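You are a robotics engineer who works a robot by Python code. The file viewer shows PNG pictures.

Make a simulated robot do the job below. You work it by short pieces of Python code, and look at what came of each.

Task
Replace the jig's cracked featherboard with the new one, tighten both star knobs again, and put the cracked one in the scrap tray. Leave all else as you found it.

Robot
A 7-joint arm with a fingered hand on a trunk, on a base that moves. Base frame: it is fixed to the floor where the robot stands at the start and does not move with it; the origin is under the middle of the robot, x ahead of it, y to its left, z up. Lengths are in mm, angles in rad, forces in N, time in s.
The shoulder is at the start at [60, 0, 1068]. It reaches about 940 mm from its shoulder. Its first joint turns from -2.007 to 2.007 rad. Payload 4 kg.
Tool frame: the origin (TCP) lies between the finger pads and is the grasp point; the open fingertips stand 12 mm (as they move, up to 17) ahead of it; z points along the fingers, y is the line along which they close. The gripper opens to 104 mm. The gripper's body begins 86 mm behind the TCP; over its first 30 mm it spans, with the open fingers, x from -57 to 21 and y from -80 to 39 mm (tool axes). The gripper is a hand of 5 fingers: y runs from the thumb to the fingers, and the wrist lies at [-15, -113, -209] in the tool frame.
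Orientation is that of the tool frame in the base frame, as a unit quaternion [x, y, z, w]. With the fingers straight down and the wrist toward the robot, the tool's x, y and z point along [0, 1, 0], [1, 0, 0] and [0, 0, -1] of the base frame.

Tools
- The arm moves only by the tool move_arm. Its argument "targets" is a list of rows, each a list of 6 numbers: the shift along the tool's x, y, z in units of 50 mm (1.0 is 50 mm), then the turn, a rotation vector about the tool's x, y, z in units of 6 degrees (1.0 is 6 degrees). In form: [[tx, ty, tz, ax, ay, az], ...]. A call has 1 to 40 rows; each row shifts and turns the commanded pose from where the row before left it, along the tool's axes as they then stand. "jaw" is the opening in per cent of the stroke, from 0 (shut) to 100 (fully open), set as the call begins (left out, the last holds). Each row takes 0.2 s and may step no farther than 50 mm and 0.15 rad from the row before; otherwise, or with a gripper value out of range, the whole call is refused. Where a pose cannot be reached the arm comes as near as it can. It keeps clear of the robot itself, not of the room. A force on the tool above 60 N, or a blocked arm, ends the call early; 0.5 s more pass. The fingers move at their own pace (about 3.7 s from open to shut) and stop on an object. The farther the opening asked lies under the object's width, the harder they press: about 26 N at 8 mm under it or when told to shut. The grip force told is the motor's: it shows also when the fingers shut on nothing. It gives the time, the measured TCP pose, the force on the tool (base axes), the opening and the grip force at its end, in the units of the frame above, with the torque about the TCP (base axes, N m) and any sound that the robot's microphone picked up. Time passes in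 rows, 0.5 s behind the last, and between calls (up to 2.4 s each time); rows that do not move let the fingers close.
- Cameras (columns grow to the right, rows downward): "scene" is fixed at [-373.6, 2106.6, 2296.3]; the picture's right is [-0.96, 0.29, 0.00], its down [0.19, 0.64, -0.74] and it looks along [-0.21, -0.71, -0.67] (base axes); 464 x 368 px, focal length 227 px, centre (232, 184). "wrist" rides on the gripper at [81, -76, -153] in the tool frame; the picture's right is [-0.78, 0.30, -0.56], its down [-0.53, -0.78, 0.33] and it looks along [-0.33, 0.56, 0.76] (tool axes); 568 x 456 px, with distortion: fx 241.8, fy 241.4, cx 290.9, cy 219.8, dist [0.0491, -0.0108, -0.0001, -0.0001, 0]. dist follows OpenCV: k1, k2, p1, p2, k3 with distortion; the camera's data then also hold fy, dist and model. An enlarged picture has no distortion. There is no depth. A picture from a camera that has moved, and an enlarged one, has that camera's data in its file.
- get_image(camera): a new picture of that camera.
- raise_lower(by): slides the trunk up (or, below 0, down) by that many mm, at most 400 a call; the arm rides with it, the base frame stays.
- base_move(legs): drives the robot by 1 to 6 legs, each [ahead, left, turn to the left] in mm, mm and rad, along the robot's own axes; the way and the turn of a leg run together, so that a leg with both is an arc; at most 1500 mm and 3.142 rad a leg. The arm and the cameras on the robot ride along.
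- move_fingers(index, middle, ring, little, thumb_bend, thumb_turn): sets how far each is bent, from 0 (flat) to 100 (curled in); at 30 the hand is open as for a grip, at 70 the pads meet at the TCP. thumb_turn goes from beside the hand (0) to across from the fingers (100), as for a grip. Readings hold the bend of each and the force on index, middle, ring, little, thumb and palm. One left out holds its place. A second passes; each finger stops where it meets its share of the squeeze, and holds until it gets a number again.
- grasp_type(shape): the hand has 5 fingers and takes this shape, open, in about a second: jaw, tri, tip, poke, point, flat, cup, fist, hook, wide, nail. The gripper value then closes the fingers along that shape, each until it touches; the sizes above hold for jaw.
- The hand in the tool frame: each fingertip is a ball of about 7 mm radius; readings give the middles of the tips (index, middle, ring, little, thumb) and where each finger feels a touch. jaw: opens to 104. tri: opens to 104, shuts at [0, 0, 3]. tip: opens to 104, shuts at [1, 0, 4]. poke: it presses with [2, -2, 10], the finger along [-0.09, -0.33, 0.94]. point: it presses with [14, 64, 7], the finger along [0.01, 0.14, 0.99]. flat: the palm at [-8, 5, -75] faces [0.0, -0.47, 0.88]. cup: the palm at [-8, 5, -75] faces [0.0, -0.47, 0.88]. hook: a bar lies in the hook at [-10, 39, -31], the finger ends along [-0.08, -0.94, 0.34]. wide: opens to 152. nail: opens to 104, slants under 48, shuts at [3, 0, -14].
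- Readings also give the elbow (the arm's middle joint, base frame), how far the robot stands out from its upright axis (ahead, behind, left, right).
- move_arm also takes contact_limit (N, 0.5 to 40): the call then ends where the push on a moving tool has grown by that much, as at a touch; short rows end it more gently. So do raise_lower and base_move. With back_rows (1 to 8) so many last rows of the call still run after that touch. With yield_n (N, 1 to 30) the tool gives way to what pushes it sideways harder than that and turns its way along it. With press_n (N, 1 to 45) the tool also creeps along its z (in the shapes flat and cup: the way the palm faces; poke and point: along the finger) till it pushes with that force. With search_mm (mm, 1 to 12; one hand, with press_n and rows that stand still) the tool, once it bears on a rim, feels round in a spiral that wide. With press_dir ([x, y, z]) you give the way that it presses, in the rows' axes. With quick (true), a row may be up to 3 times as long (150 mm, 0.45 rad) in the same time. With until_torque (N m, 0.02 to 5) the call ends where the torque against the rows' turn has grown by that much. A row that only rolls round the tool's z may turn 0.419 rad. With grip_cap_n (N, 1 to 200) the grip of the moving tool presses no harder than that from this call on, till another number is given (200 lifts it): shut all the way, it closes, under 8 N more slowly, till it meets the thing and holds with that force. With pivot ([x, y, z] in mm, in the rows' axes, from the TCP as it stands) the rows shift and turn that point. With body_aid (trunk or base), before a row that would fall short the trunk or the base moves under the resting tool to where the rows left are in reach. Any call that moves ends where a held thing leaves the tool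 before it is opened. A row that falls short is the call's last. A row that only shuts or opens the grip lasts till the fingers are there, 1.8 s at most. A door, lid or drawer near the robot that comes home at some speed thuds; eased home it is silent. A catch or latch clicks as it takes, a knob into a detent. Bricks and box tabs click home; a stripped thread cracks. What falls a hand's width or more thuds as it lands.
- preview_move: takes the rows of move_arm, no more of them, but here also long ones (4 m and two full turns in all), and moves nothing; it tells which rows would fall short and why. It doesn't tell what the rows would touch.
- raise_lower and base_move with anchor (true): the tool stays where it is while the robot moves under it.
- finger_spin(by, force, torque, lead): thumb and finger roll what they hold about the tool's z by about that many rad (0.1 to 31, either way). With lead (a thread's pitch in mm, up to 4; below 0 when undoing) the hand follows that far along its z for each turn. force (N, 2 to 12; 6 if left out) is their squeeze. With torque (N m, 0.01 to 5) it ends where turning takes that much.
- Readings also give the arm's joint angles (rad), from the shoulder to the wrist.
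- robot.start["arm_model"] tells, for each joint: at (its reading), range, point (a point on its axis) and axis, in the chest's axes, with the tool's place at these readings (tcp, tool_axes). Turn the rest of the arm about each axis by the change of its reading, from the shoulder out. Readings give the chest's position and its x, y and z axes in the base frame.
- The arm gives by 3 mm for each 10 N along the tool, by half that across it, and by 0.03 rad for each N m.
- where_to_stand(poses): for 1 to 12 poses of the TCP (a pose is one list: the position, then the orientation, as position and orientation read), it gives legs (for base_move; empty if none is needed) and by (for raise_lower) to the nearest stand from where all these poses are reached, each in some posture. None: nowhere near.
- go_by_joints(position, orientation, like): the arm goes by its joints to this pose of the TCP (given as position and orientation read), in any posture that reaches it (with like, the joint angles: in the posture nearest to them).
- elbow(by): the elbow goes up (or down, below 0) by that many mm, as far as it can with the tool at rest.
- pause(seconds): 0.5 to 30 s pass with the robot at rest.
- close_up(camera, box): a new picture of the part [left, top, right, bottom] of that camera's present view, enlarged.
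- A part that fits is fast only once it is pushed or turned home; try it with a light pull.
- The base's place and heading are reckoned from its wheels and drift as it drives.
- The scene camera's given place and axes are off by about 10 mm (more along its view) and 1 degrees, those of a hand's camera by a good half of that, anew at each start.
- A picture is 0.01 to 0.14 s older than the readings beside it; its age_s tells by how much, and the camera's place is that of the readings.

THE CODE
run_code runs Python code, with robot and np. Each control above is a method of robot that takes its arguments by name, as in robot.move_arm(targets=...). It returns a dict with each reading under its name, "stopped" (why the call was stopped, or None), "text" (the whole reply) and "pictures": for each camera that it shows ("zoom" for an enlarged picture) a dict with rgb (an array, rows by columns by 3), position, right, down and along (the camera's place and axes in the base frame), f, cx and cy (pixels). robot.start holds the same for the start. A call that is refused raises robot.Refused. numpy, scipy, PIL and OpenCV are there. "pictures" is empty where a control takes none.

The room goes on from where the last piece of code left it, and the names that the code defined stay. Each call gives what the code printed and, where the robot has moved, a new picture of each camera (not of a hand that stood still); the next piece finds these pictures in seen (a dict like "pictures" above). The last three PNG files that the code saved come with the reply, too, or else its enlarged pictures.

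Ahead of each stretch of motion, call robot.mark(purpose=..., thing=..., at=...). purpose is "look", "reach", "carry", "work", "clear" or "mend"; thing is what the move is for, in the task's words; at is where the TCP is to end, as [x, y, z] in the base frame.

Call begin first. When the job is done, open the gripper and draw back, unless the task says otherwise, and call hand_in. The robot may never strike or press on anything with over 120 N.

Request:
begin()

```text
The code runs in /workdir/runs/start0.
clock: 0.0
position: [345.9, -332.9, 1093.4]
orientation: [0.707, 0.707, -0.001, 0.0]
ft_force: [0.2, 0.5, 0.0]
wrist_torque: [0.0, 0.0, -0.03]
width: 104.1
grip_force: 0.1
shape: jaw
bend: [30.0, 30.0, 30.0, 30.0, 30.0, 97.0]
finger forces: [0.1, 0.0, 0.0, 0.0, 0.1, 0.0]
fingertips: [[6.2, 58.6, 2.4], [-10.9, 58.4, 4.1], [-28.2, 59.2, 0.2], [-42.8, 56.7, -19.1], [-0.6, -59.6, 2.0]]
joint angles: [1.562, 0.178, 0.511, 1.731, 0.569, 0.997, -1.325]
elbow: [59.9, -64.3, 1414.3]
trunk travel left (down, up): [-648.0, 342.0]
robot x, y, heading: [-0.7, -0.2, -0.003]
stands out: [422.0, 276.0, 276.0, 399.0]
chest position: [-0.6, -1.0, 1067.4]
chest axes: [[1.0, 0.0, -0.0005], [0.0, 1.0, 0.0003], [0.0005, -0.0003, 1.0]]
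at 0 s; pictures: scene, wrist
```

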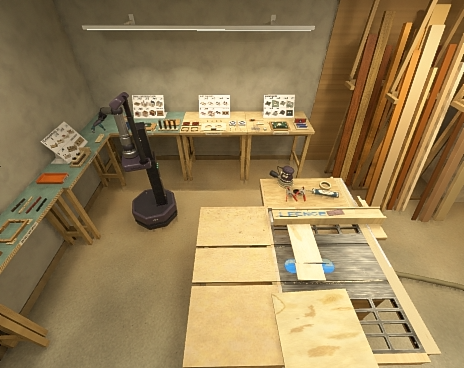

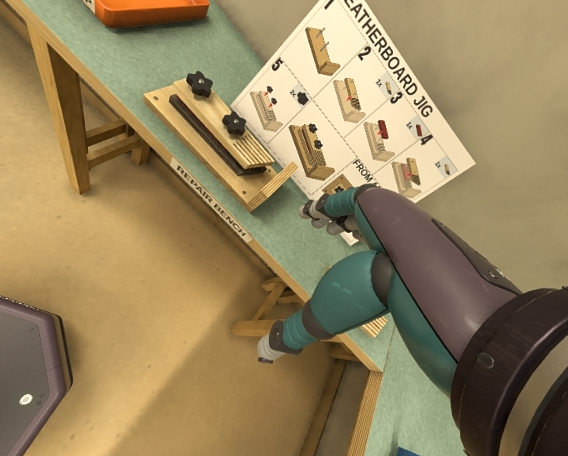

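```python
from PIL import Image
import json
print(robot.start.keys())
for k,v in robot.start.items():
    if k not in('pictures','text'): print(k,v)
for c,p in robot.start['pictures'].items():
    print(c,{k:v for k,v in p.items() if k!='rgb'})
def save(p,name):
    Image.fromarray(np.asarray(p['rgb']).astype(np.uint8)).save(name)
r=robot.close_up(camera='wrist',box=[130,50,320,220]); save(r['pictures']['zoom'],'a.png'); z1=r['pictures']['zoom']
print({k:v for k,v in z1.items() if k!='rgb'}, z1['rgb'].shape)
r=robot.close_up(camera='wrist',box=[230,0,480,240]); save(r['pictures']['zoom'],'b.png')
r=robot.close_up(camera='scene',box=[0,90,160,230]); save(r['pictures']['zoom'],'c.png')
```

```text
dict_keys(['stopped', 'text', 'clock', 'position', 'orientation', 'ft_force', 'wrist_torque', 'width', 'grip_force', 'shape', 'bend', 'finger forces', 'fingertips', 'joint angles', 'elbow', 'trunk travel left (down, up)', 'robot x, y, heading', 'stands out', 'chest position', 'chest axes', 'pictures', 'arm_model'])
stopped None
clock 0.0
position [345.9, -332.9, 1093.4]
orientation [0.707, 0.707, -0.001, 0.0]
ft_force [0.2, 0.5, 0.0]
wrist_torque [0.0, 0.0, -0.03]
width 104.1
grip_force 0.1
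shape jaw
bend [30.0, 30.0, 30.0, 30.0, 30.0, 97.0]
finger forces [0.1, 0.0, 0.0, 0.0, 0.1, 0.0]
fingertips [[6.2, 58.6, 2.4], [-10.9, 58.4, 4.1], [-28.2, 59.2, 0.2], [-42.8, 56.7, -19.1], [-0.6, -59.6, 2.0]]
joint angles [1.562, 0.178, 0.511, 1.731, 0.569, 0.997, -1.325]
elbow [59.9, -64.3, 1414.3]
trunk travel left (down, up) [-648.0, 342.0]
robot x, y, heading [-0.7, -0.2, -0.003]
stands out [422.0, 276.0, 276.0, 399.0]
chest position [-0.6, -1.0, 1067.4]
chest axes [[1.0, 0.0, -0.0005], [0.0, 1.0, 0.0003], [0.0005, -0.0003, 1.0]]
arm_model {'at': [1.56207, 0.17872, 0.51086, 1.73102, 0.56915, 0.99746, -1.3247], 'range': [[-1.95477, 1.95477], [-0.31416, 2.70526], [-2.56563, 2.56563], [0.03491, 2.6529], [-2.86234, 2.86234], [-2.00713, 2.00713], [-3.00197, 3.00197]], 'point': [[59.6, 0.3, -99.9], [59.5, 0.3, 0.1], [59.6, -18.3, 103.5], [59.9, -61.8, 344.6], [114.8, -153.0, 309.9], [231.4, -347.0, 236.2], [273.5, -347.0, 180.3]], 'axis': [[0.0005, -0.0003, -1.0], [1.0, 0.0088, 0.0005], [0.0011, -0.1775, 0.9841], [0.868, 0.4888, 0.0872], [0.49, -0.8149, -0.3096], [0.7745, 0.2439, 0.5837], [0.6019, -0.0004, -0.7986]], 'slides': [False, False, False, False, False, False, False], 'tcp': [344.9, -332.1, 27.0], 'tool_axes': [[0.0, 1.0, -0.0005], [1.0, 0.0, 0.0001], [0.0001, -0.0005, -1.0]]}
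scene {'position': array([-373.6, 2106.6, 2296.3]), 'right': array([-0.9584,  0.2855,  0.    ]), 'down': array([ 0.1917,  0.6434, -0.7411]), 'along': array([-0.2116, -0.7103, -0.6714]), 'f': 226.7, 'cx': 232.0, 'cy': 184.0, 'age_s': 0.096}
wrist {'position': array([ 269.5, -251.7, 1245.3]), 'right': array([ 0.2976, -0.7751,  0.5573]), 'down': array([-0.7763, -0.5362, -0.3313]), 'along': array([ 0.5557, -0.3341, -0.7613]), 'f': 241.8, 'cx': 290.9, 'cy': 219.8, 'fy': 241.4, 'dist': array([ 0.0491, -0.0108, -0.0001, -0.0001,  0.    ]), 'model': 'radial', 'age_s': 0.109}
{'position': array([ 269.5, -251.7, 1245.3]), 'right': array([ 0.2976, -0.7751,  0.5573]), 'down': array([-0.7763, -0.5362, -0.3313]), 'along': array([ 0.5557, -0.3341, -0.7613]), 'f': 657.2, 'cx': 458.9, 'cy': 452.4, 'age_s': 0.109} (453, 568, 3)
at 0 s; pictures: a.png, b.png, c.png
```

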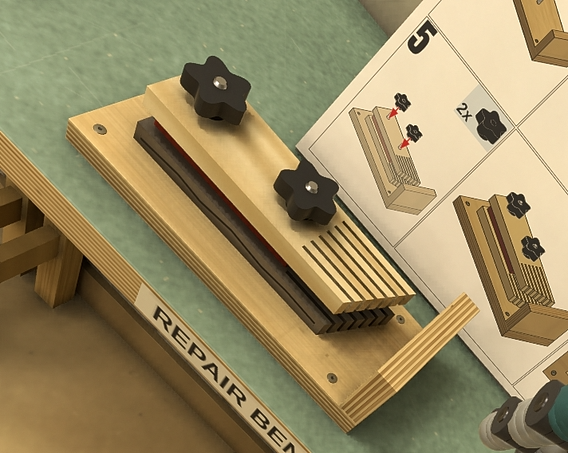

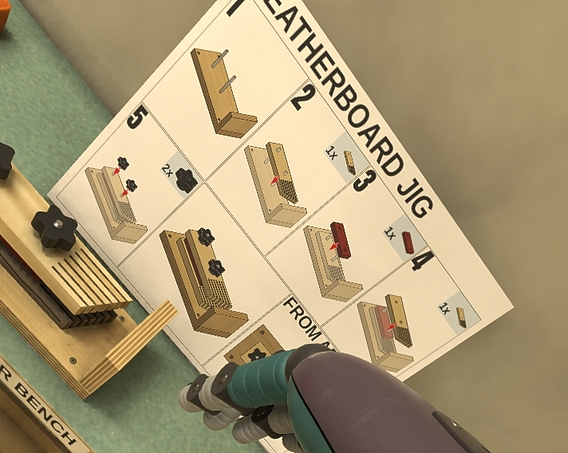

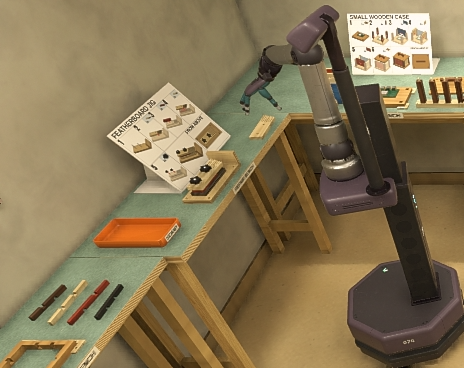

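```python
def zoom(cam,box,name,scale=2):
    r=robot.close_up(camera=cam,box=box); p=r['pictures']['zoom']
    im=Image.fromarray(np.asarray(p['rgb']).astype(np.uint8))
    if scale!=1: im=im.resize((im.width*scale,im.height*scale),Image.LANCZOS)
    im.save(name); return p
s1=zoom('scene',[35,115,95,165],'a.png')
s2=zoom('scene',[55,135,95,175],'b.png')
s3=zoom('scene',[75,120,115,155],'c.png')
```

```text
at 0 s; pictures: a.png, b.png, c.png
```

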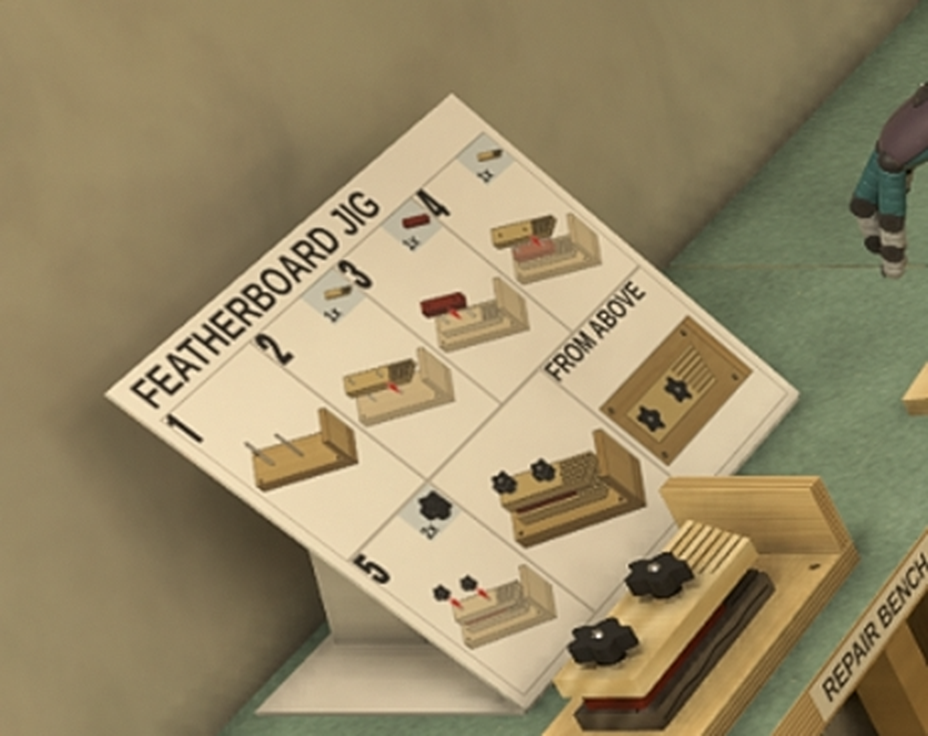

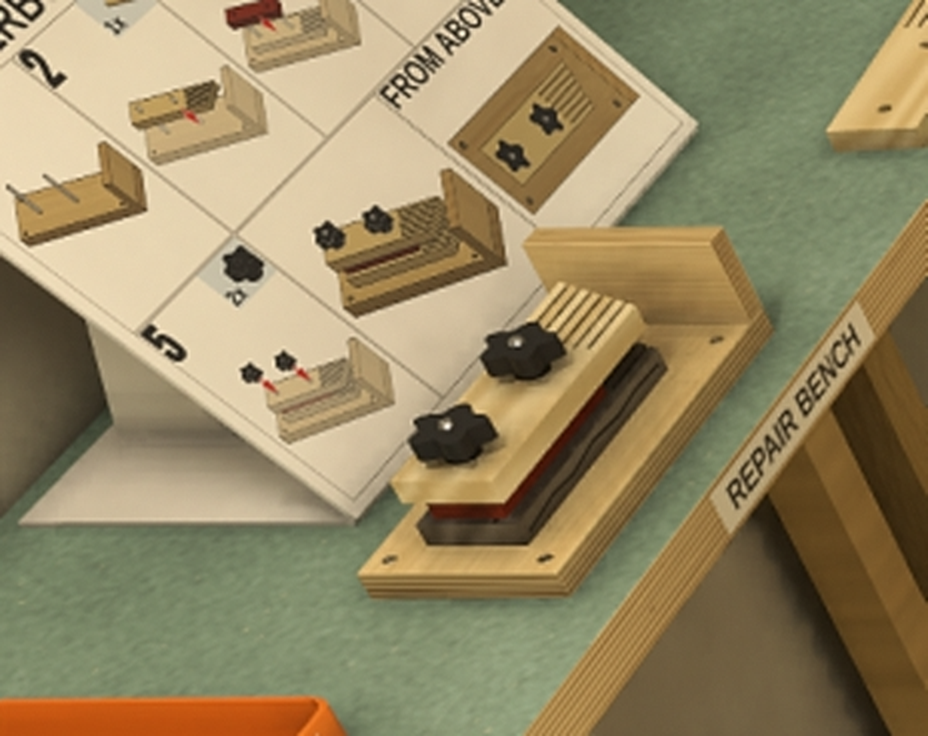

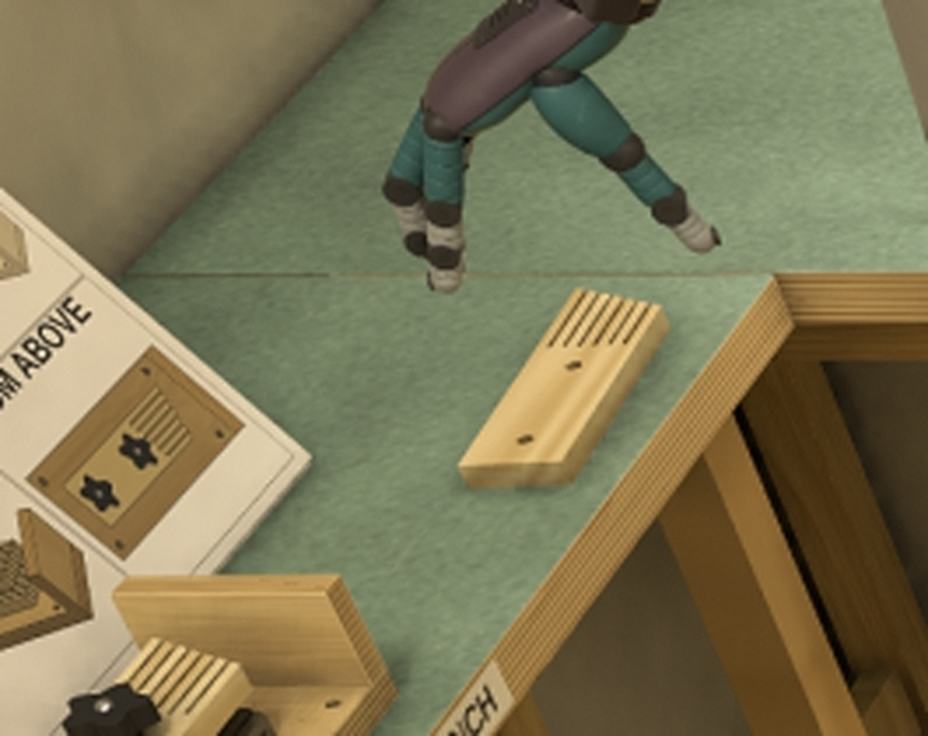

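```python
w1=zoom('wrist',[290,20,410,130],'a.png')
w2=zoom('wrist',[345,100,465,210],'b.png')
w3=zoom('wrist',[240,80,360,200],'c.png')
```

```text
at 0 s; pictures: a.png, b.png, c.png
```

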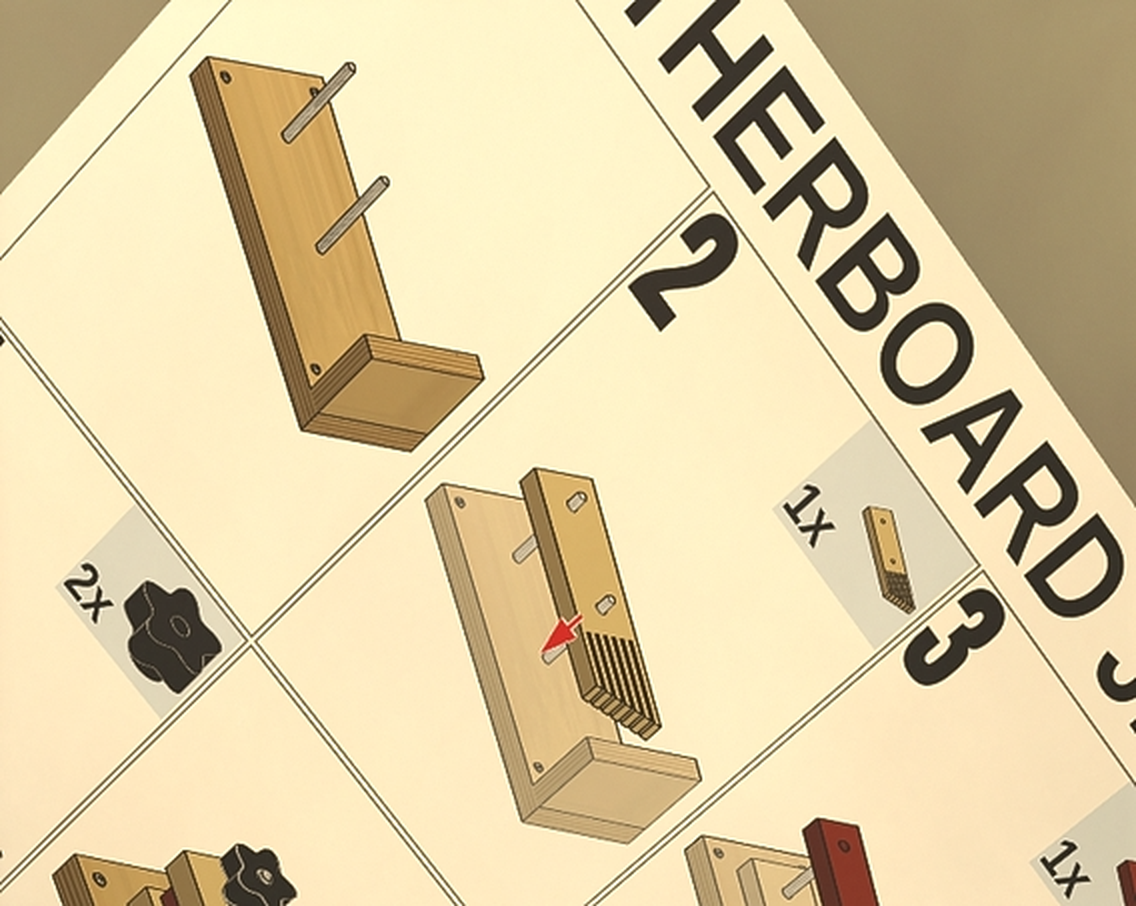

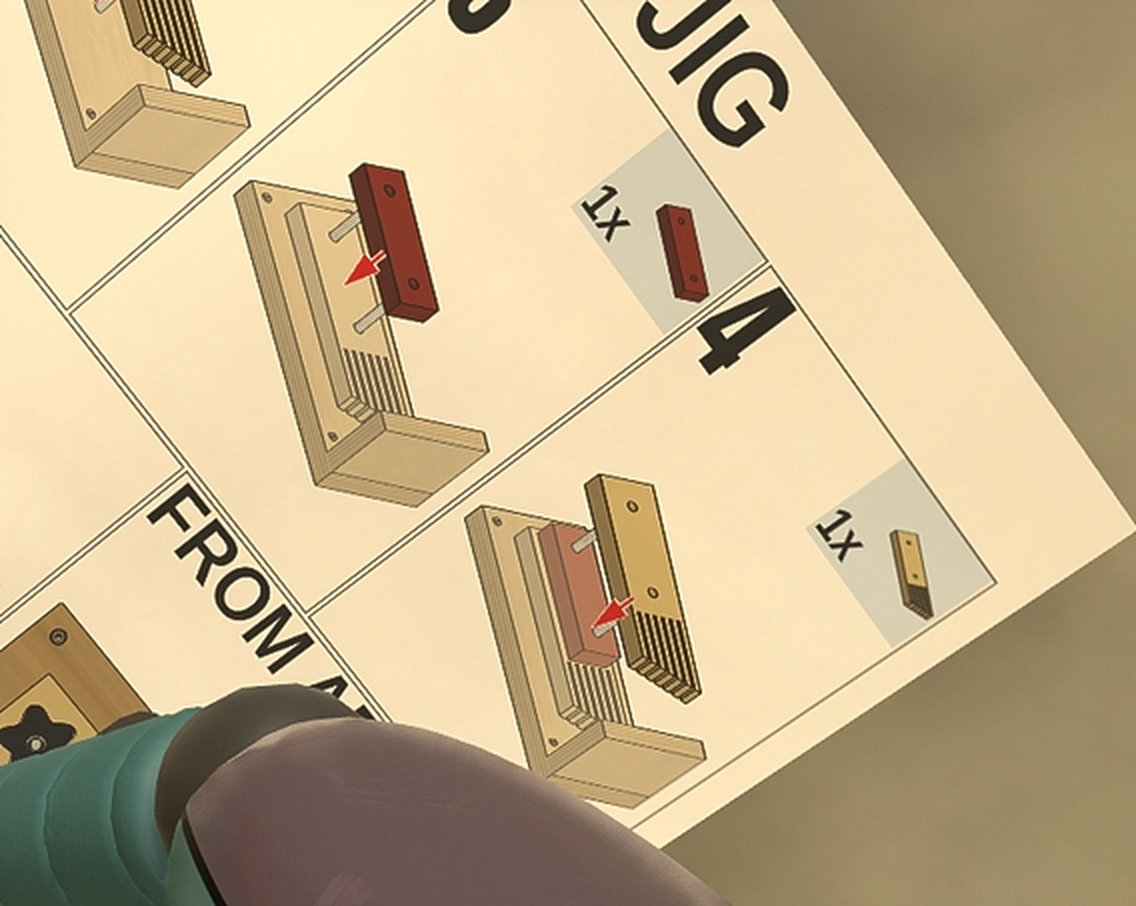

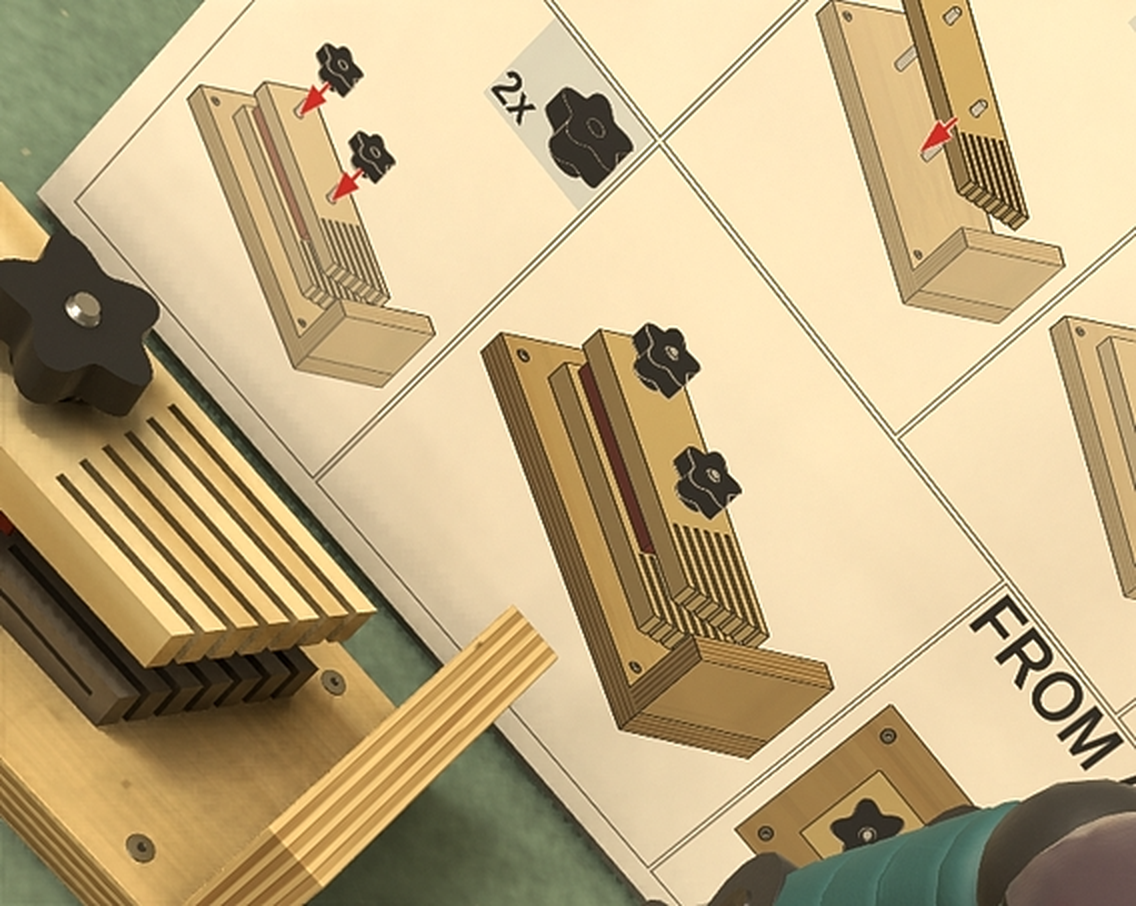

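```python
w4=zoom('wrist',[140,60,250,150],'a.png')
w5=zoom('wrist',[200,105,320,215],'b.png')
s4=zoom('scene',[20,120,110,195],'c.png')
for p in (w4,w5,s2,s3,s4): print(p['f'],p['cx'],p['cy'],p['rgb'].shape)
```

```text
1239.9 765.8 804.4 (453, 568, 3)
1005.7 411.3 472.8 (453, 568, 3)
2085.5 1676.4 450.8 (368, 464, 3)
2383.4 1672.5 672.9 (368, 464, 3)
1112.2 1051.4 314.0 (368, 464, 3)
at 0 s; pictures: a.png, b.png, c.png
```

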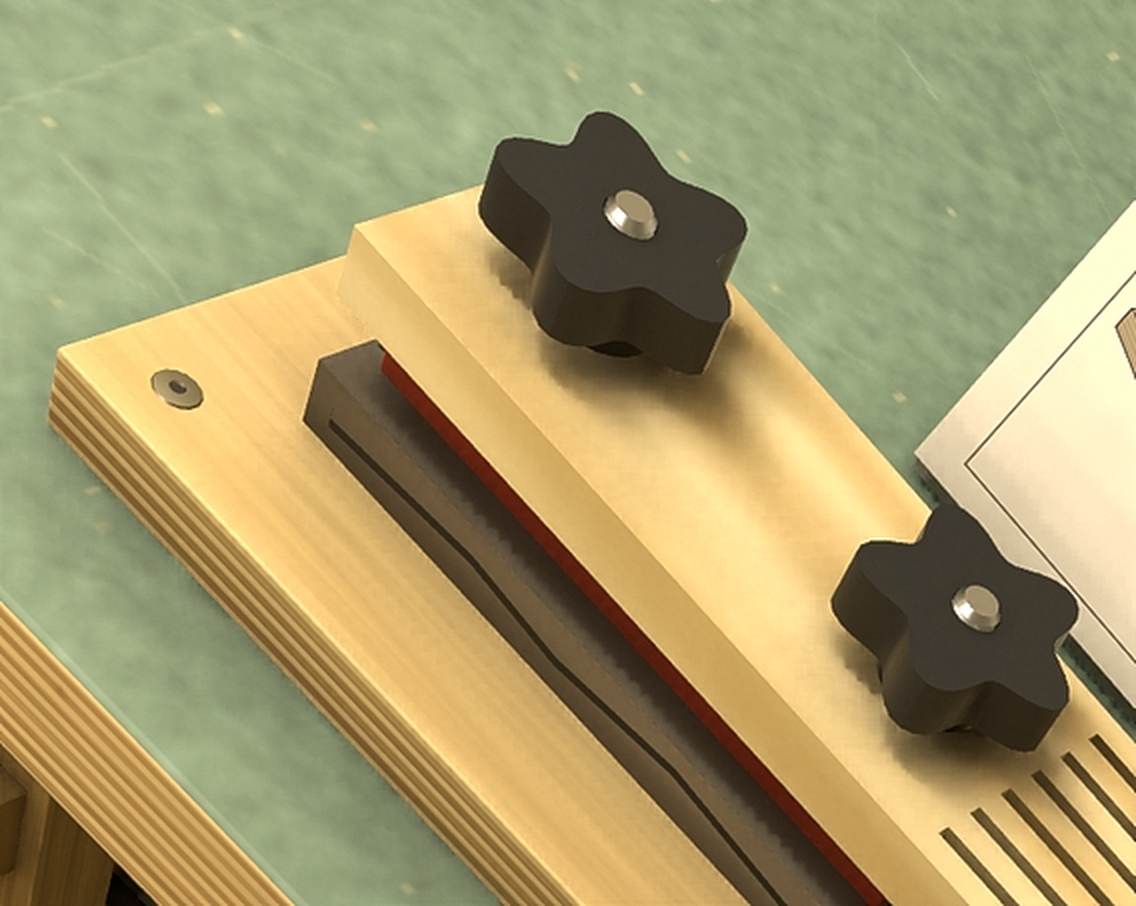

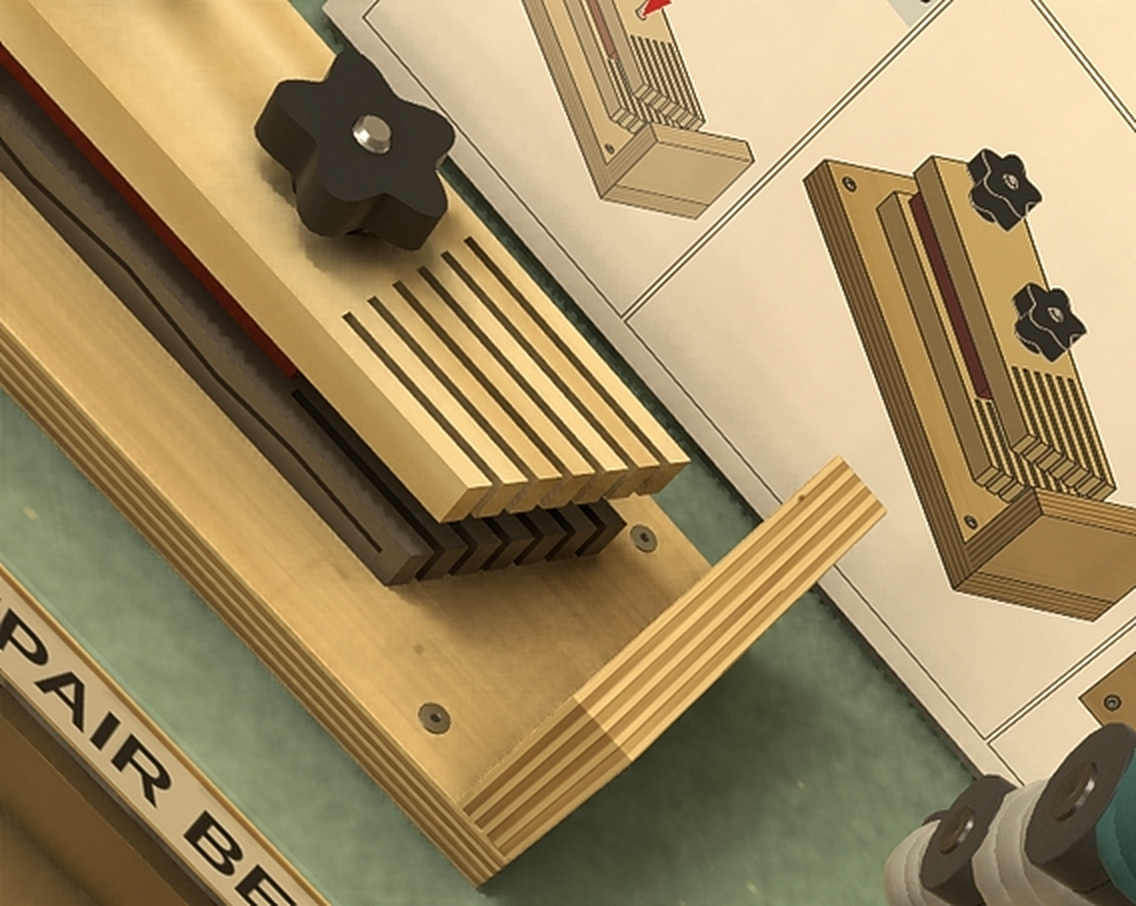

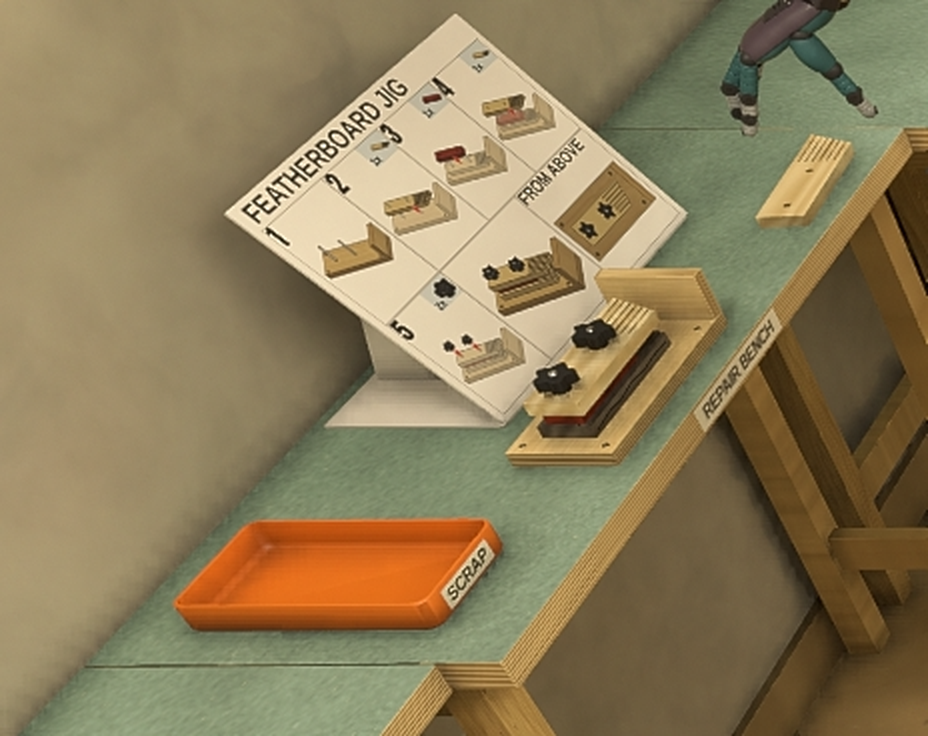

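```python
import cv2
from scipy.spatial.transform import Rotation as Rot
def ray(p,u,v,s=2):
    u=(u+0.5)/s-0.5; v=(v+0.5)/s-0.5
    if 'dist' in p:
        K=np.array([[p['f'],0,p['cx']],[0,p['fy'],p['cy']],[0,0,1]])
        x,y=cv2.undistortPoints(np.array([[[u,v]]],float),K,np.array(p['dist']))[0,0]
    else:
        x=(u-p['cx'])/p['f']; y=(v-p['cy'])/p['f']
    d=np.array(p['along'])+x*np.array(p['right'])+y*np.array(p['down'])
    return np.array(p['position'],float),d/np.linalg.norm(d)
def tri(*rays):
    A=np.zeros((3,3));b=np.zeros(3)
    for o,d in rays:
        M=np.eye(3)-np.outer(d,d);A+=M;b+=M@o
    X=np.linalg.solve(A,b)
    return X.round(1),[round(float(np.linalg.norm(np.cross(X-o,d))),1) for o,d in rays]
def onz(r,z):
    o,d=r; return (o+d*(z-o[2])/d[2]).round(1)
print('studA',tri(ray(w4,634,207),ray(s2,446,424)))
print('studB',tri(ray(w4,980,601),ray(s2,516,341)))
print('studB',tri(ray(w5,374,129),ray(s2,516,341)))
print('screwFL',tri(ray(w4,177,388),ray(s2,545,558)))
print('screwFR',tri(ray(w5,434,718),ray(s2,716,339)))
print('fence top front far',tri(ray(w5,630,762),ray(s2,722,228)))
print('fence top back far',tri(ray(w5,886,511),ray(s2,537,229)))
print('base FL bottom',tri(ray(w4,48,421),ray(s2,568,598)))
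print('sheet corner',tri(ray(w4,916,455),ray(s2,350,515)))
```

```text
studA (array([ 622.3, -154. ,  943.5]), [5.2, 5.2])
studB (array([ 600.2, -229.5,  944.4]), [5.4, 5.4])
studB (array([ 600. , -229.4,  944.3]), [5.6, 5.6])
screwFL (array([ 590.8, -107.3,  879. ]), [5.1, 5.1])
screwFR (array([ 531.4, -306.1,  883.1]), [5.4, 5.4])
fence top front far (array([ 511.1, -335.5,  937.9]), [5.7, 5.7])
fence top back far (array([ 616.2, -366. ,  935.9]), [6.4, 6.4])
base FL bottom (array([583.7, -91.9, 861. ]), [5.1, 5.1])
sheet corner (array([ 709.5, -197.1,  866.8]), [8.0, 8.0])
at 0 s; pictures: none, as the robot has not moved
```

```python
def proj(p,X,s=2):
    d=np.array(X,float)-p['position']
    x=d@p['right']/(d@p['along']); y=d@p['down']/(d@p['along'])
    return (np.array([x*p['f']+p['cx'],y*p.get('fy',p['f'])+p['cy']])+0.5)*s-0.5
st=robot.start
R0=Rot.from_quat(st['orientation']).as_matrix(); P0=np.array(st['position'])
tips=[P0+R0@np.array(t) for t in st['fingertips']]
from PIL import ImageDraw
def draw(name,p,pts,s=2,rad=None):
    im=Image.open(name).convert('RGB');d=ImageDraw.Draw(im)
    for X in pts:
        u,v=proj(p,X,s)
        r=3 if rad is None else rad*p['f']*s/((np.array(X)-p['position'])@p['along'])
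        d.ellipse([u-r,v-r,u+r,v+r],outline=(255,0,0))
    im.save(name)
s5=zoom('scene',[80,112,104,134],'a.png'); draw('a.png',s5,tips,rad=7)
print([proj(s5,t).round() for t in tips])
w6=zoom('wrist',[285,175,375,255],'b.png'); draw('b.png',w6,tips,rad=7)
w7=zoom('wrist',[235,305,315,375],'c.png'); draw('c.png',w7,tips,rad=7)
print([proj(w6,t).round() for t in tips],proj(w7,tips[4]))
```

```text
[array([541., 721.]), array([552., 701.]), array([552., 665.]), array([543., 590.]), array([932., 658.])]
[array([282., 339.]), array([427., 465.]), array([614., 554.]), array([909., 598.]), array([-181., 1965.])] [415.1518858  585.64230431]
at 0 s; pictures: a.png, b.png, c.png
```

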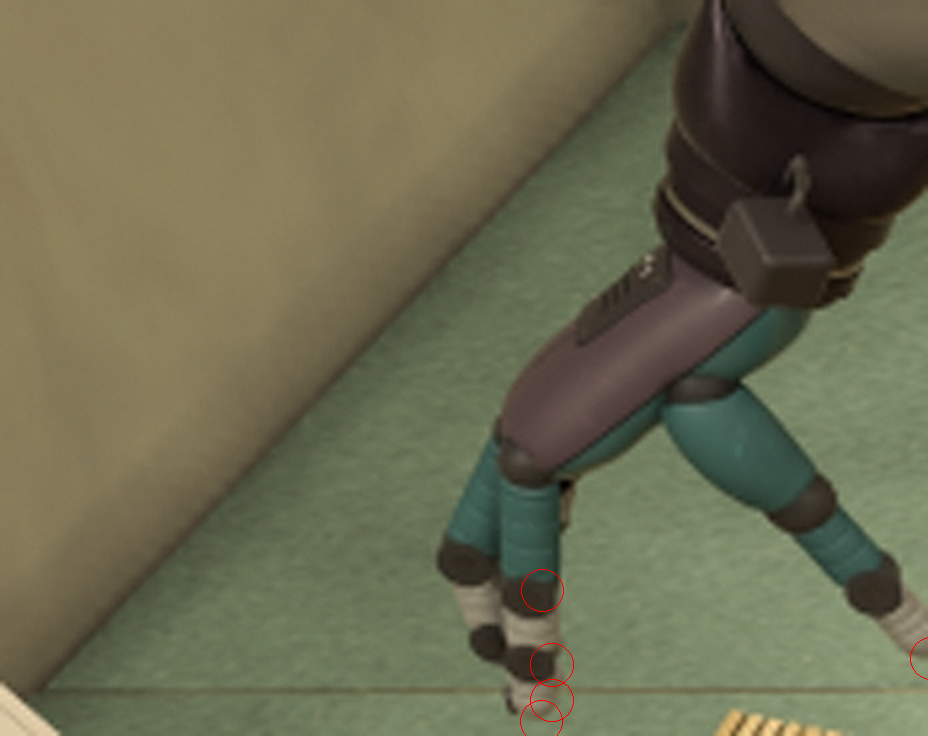

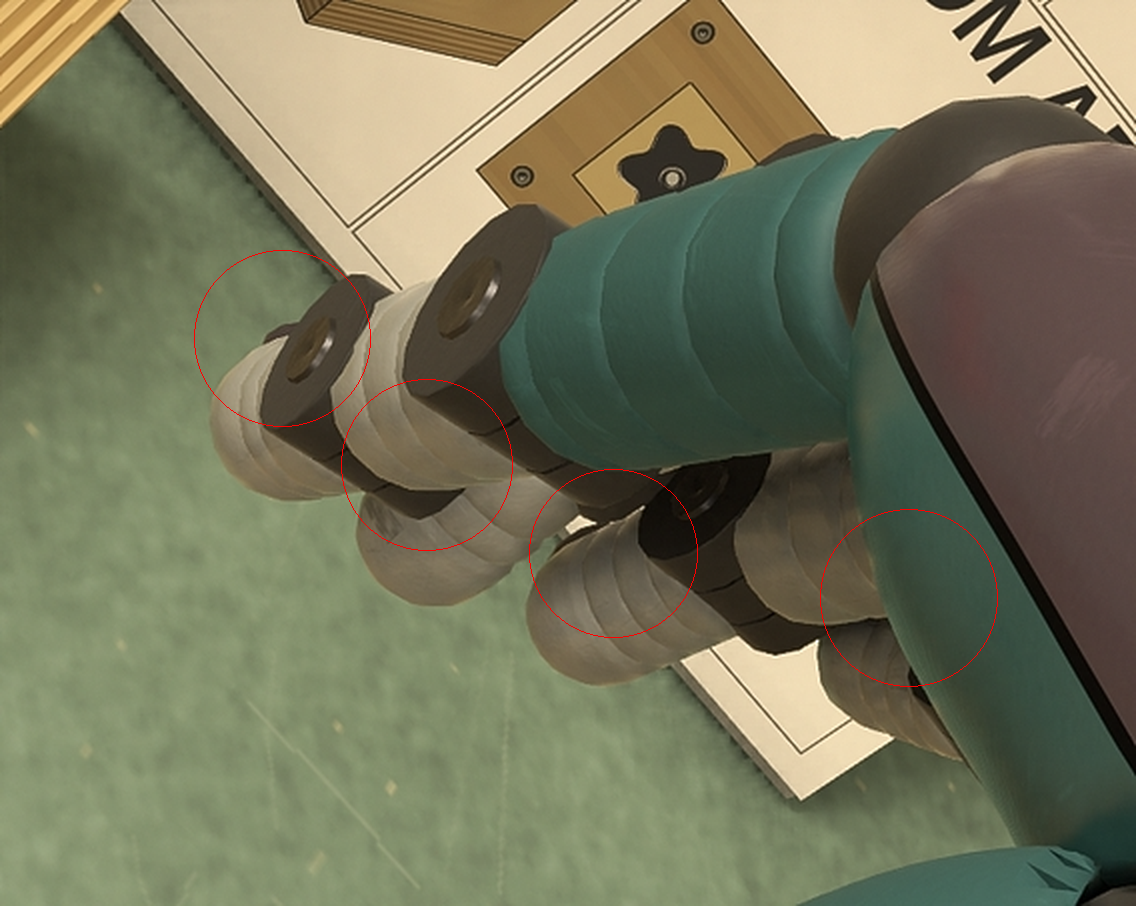

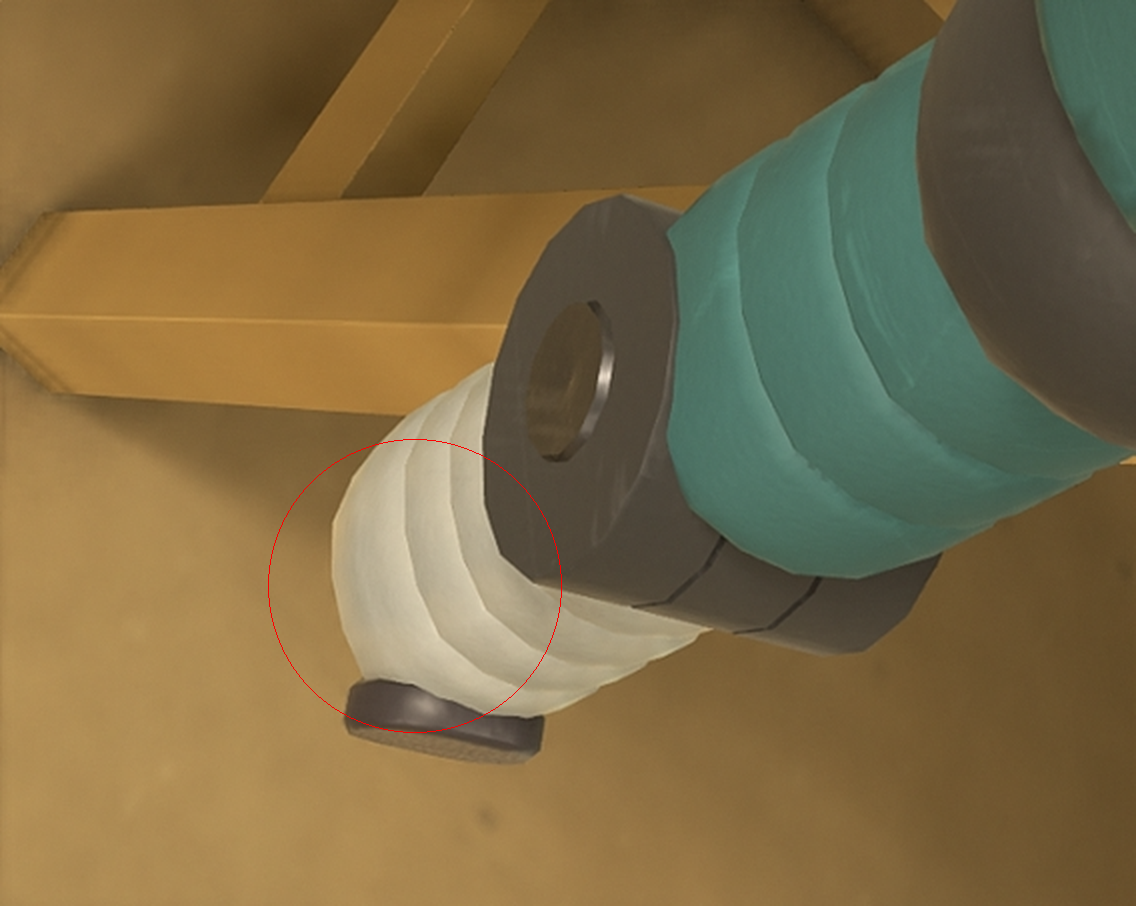

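```python
th=np.arctan2(-0.2855,0.9584)
E=Rot.from_euler('z',th).as_matrix()   # bench frame: a (into bench), b (left), z
def B(X): return (np.array(X)@E).round(1)
def W(x): return E@np.array(x,float)
def ortho(p,z,a0,a1,b0,b1,res=1.0,grid=50,name=None):
    bs=np.arange(b1,b0,-res); As=np.arange(a1,a0,-res)
    bb,aa=np.meshgrid(bs,As)
    X=np.stack([aa,bb,np.full_like(aa,z)],-1)@E.T-p['position']
    dz=X@p['along']; x=X@p['right']/dz; y=X@p['down']/dz
    if 'dist' in p:
        k=p['dist']; r2=x*x+y*y; g=1+k[0]*r2+k[1]*r2*r2; x=x*g;y=y*g
    u=x*p['f']+p['cx']; v=y*p.get('fy',p['f'])+p['cy']
    im=cv2.remap(np.asarray(p['rgb']).astype(np.uint8),u.astype(np.float32),v.astype(np.float32),cv2.INTER_CUBIC)
    raw=im.copy()
    im=Image.fromarray(im); d=ImageDraw.Draw(im,'RGBA')
    if grid:
        for a in np.arange(np.ceil(a0/grid)*grid,a1,grid):
            d.line([0,(a1-a)/res,im.width,(a1-a)/res],fill=(0,0,255,70)); d.text((2,(a1-a)/res),str(int(a)),fill=(255,0,0))
        for b in np.arange(np.ceil(b0/grid)*grid,b1,grid):
            d.line([(b1-b)/res,0,(b1-b)/res,im.height],fill=(0,0,255,70)); d.text(((b1-b)/res,2),str(int(b)),fill=(255,0,0))
    if name: im.save(name)
    return raw
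# rough scene correction (shift) from the hand
dS=-(-3.3*s4['right']-9.3*s4['down'])
def SC(p):
    q=dict(p); q['position']=p['position']+dS; return q
for n,a,b in [('A',ray(w4,634,207),ray(SC(s2),446,424)),('B',ray(w4,980,601),ray(SC(s2),516,341)),('sFL',ray(w4,177,388),ray(SC(s2),545,558)),('sFR',ray(w5,434,718),ray(SC(s2),716,339)),('bot',ray(w4,48,421),ray(SC(s2),568,598))]:
    X,e=tri(a,b); print(n,B(X),e)
ortho(SC(s4),855,480,1050,-700,450,1.0,50,'a.png')
ortho(robot.start['pictures']['wrist'],855,480,1050,-700,450,1.0,50,'b.png');
```

```text
A [642.6  32.7 936.4] [1.7, 1.7]
B [643.6 -46.8 936.7] [2.0, 2.0]
sFL [598.7  69.  871.3] [2.1, 2.1]
sFR [ 600.6 -141.6  873.1] [2.8, 2.8]
bot [587.5  81.8 853.2] [2.3, 2.3]
at 0 s; pictures: a.png, b.png
```

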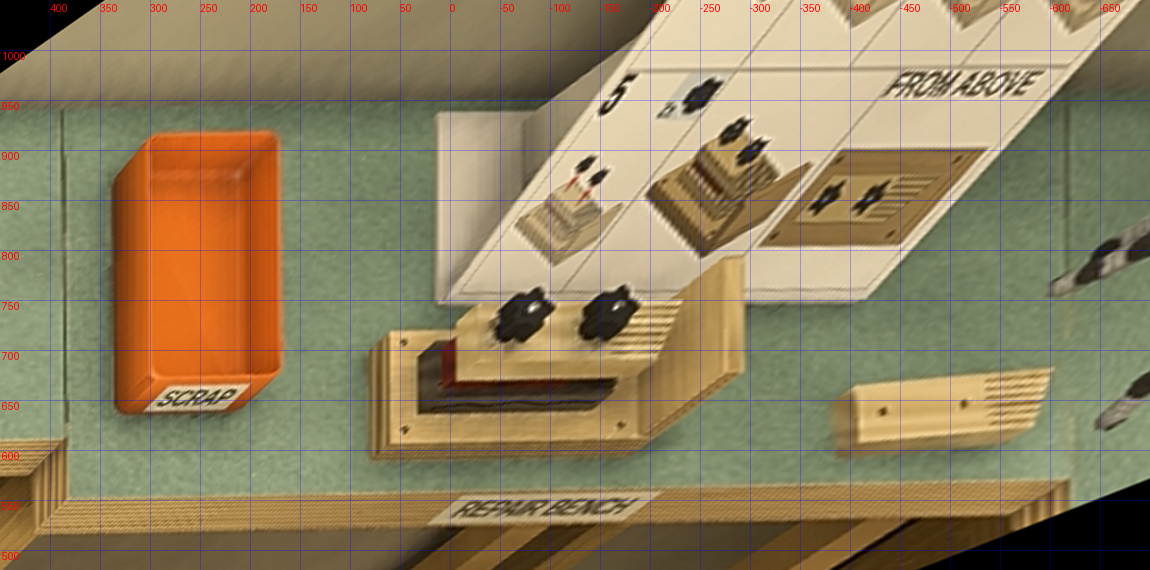

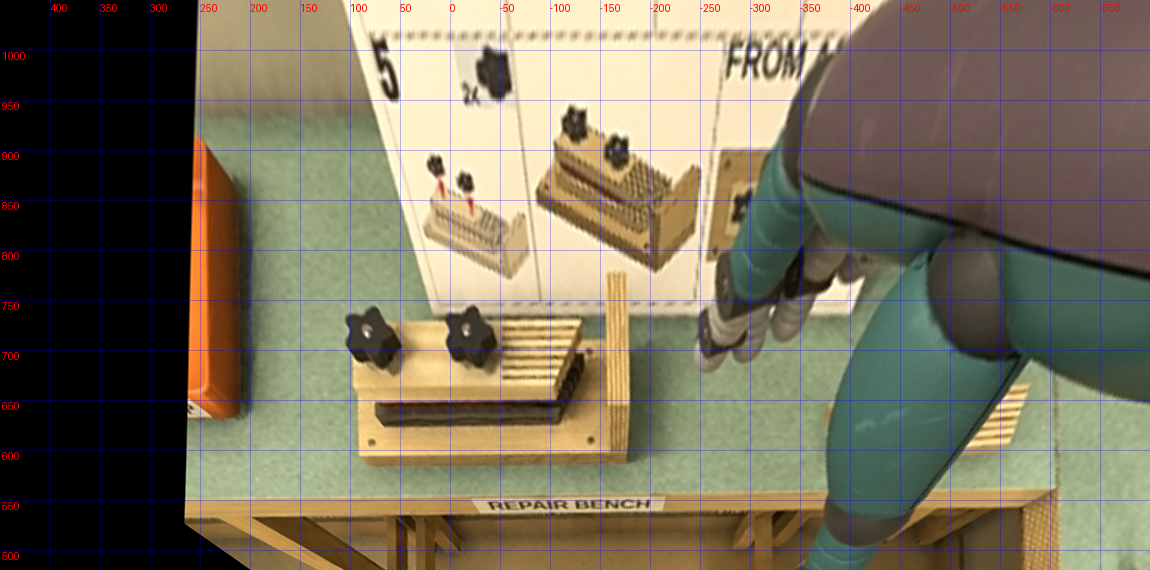

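```python
from scipy.spatial.transform import Slerp
th=np.radians(-15.75); E=Rot.from_euler('z',th).as_matrix()
def Rt(deg=0):
    f=th+np.radians(deg)
    return np.array([[-np.sin(f),np.cos(f),0],[np.cos(f),np.sin(f),0],[0,0,-1]]).T
last=robot.start
def cur(): return np.array(last['position'],float),Rot.from_quat(last['orientation']).as_matrix()
def yaw(R): return np.degrees(np.arctan2(R[1,1],R[0,1])-th)
def show(r,full=False):
    global last
    last=r
    P,R=cur()
    print('t',r['clock'],'P',B(P),'yaw %.2f'%yaw(R),'zaxis',(R[:,2]@E).round(4),'F',B(r['ft_force']),'T',(np.array(r['wrist_torque'])@E).round(2),'w',r['width'],'g',r['grip_force'],'ff',r['finger forces'],'stop',r['stopped'])
    if full: print(r['text'])
    else:
        for k in r:
            if k not in robot.start: print('  ',k,r[k])
    return r
def rows_from(poses,P,R):
    rows=[]
    for P1,R1 in poses:
        rows.append([*(R.T@(P1-P)/50),*(Rot.from_matrix(R.T@R1).as_rotvec()/np.radians(6))]); P,R=P1,R1
    return [[float(x) for x in r] for r in rows]
def plan(wps,R1=None,step=40,blend=30,acc=12,rspan=(0,1),start=None,vend=None):
    """wps in bench frame; rounded corners, eased ends"""
    P,R=cur() if start is None else start
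    pts=[P]+[W(w) for w in wps]; dense=[pts[0]]
    for i in range(1,len(pts)-1):
        a,b,c=pts[i-1],pts[i],pts[i+1]
        bl=blend[i-1] if np.ndim(blend) else blend
        la,lc=np.linalg.norm(b-a),np.linalg.norm(c-b)
        d1=min(bl,la*(1 if i==1 else .5)); d2=min(bl,lc*(1 if i==len(pts)-2 else .5))
        p0=b+(a-b)/la*d1; p2=b+(c-b)/lc*d2
        for t in np.linspace(0,1,12): dense.append((1-t)**2*p0+2*t*(1-t)*b+t*t*p2)
    dense.append(pts[-1]); dense=np.array(dense)
    s=np.r_[0,np.cumsum(np.linalg.norm(np.diff(dense,axis=0),axis=1))]; L=max(s[-1],1e-6)
    rv=np.zeros(3) if R1 is None else Rot.from_matrix(R.T@R1).as_rotvec()
    for n in range(1,41):
        k=np.arange(n); v=np.minimum(np.minimum((k+.6)*acc,(n-k-.4)*(acc if vend is None else vend)),step)
        if v.sum()<L: continue
        f=np.cumsum(v)/v.sum(); g=np.clip((f-rspan[0])/(rspan[1]-rspan[0]),0,1)
        if np.diff(np.r_[0,g]).max()*np.linalg.norm(rv)<0.14: break
    else: raise Exception('too long')
    poses=[(np.array([np.interp(fi*L,s,dense[:,j]) for j in range(3)]),R@Rot.from_rotvec(rv*gi).as_matrix()) for fi,gi in zip(f,g)]
    return rows_from(poses,P,R)
def go(wps,R1=None,kw={},**k):
    return show(robot.move_arm(targets=plan(wps,R1,**k),**kw))
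P,R=cur()
for n,x,y in [('A',[643,23,930],0),('new',[620,-460,865],3),('tray',[740,262,875],90),('tray-',[780,262,875],-90),('park',[780,130,870],0),('A+',[643,23,930],60),('A-',[643,23,930],-60)]:
    r=robot.preview_move(targets=rows_from([(W([643,23,1030]),Rt(0)),(W(x),Rt(y))],P,R)); print(n,r['text'])
ortho(w4,933,600,690,-100,70,0.15,10,'a.png');
```

```text
A every row is in reach
fingertips at the last pose, as now bent (base frame): [[682.0, -162.0, 929.0], [679.0, -178.0, 928.0], [674.0, -195.0, 932.0], [668.0, -209.0, 951.0], [568.0, -136.0, 930.0]]
new every row is in reach
fingertips at the last pose, as now bent (base frame): [[529.0, -617.0, 863.0], [527.0, -634.0, 862.0], [523.0, -651.0, 866.0], [518.0, -665.0, 885.0], [414.0, -597.0, 864.0]]
tray would fall short: row 2 (row 2: joint 4 at its end (1 is at the shoulder); short by 6.0 mm and 0.035 rad; no clear posture reaches the last pose from here; it does with the base 100.0 mm ahead and 0.0 to the left; it does with the tool turned by [0.262, -0.454, 0.0] rad about the base axes; with body_aid the robot looks for a place from which the rows are in reach)
fingertips at the last pose, as now bent (base frame): [[793.0, 109.0, 874.0], [810.0, 106.0, 873.0], [826.0, 101.0, 877.0], [840.0, 95.0, 896.0], [767.0, -5.0, 875.0]]
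tray- would fall short: row 2 (row 2: joint 4 at its end (1 is at the shoulder); short by 73.0 mm and 0.367 rad; no clear posture reaches the last pose from here; it does with the base 200.0 mm ahead and 0.0 to the left; with body_aid the robot looks for a place from which the rows are in reach)
fingertips at the last pose, as now bent (base frame): [[812.0, -16.0, 874.0], [795.0, -13.0, 873.0], [779.0, -8.0, 877.0], [765.0, -2.0, 896.0], [838.0, 98.0, 875.0]]
park every row is in reach
fingertips at the last pose, as now bent (base frame): [[843.0, -96.0, 869.0], [840.0, -112.0, 868.0], [835.0, -129.0, 872.0], [829.0, -143.0, 891.0], [729.0, -70.0, 870.0]]
A+ every row is in reach
fingertips at the last pose, as now bent (base frame): [[662.0, -107.0, 929.0], [675.0, -118.0, 928.0], [687.0, -131.0, 932.0], [696.0, -143.0, 951.0], [583.0, -193.0, 929.0]]
A- every row is in reach
fingertips at the last pose, as now bent (base frame): [[645.0, -206.0, 929.0], [629.0, -212.0, 927.0], [612.0, -216.0, 931.0], [597.0, -218.0, 950.0], [610.0, -95.0, 930.0]]
at 0 s; pictures: scene, wrist, a.png
```

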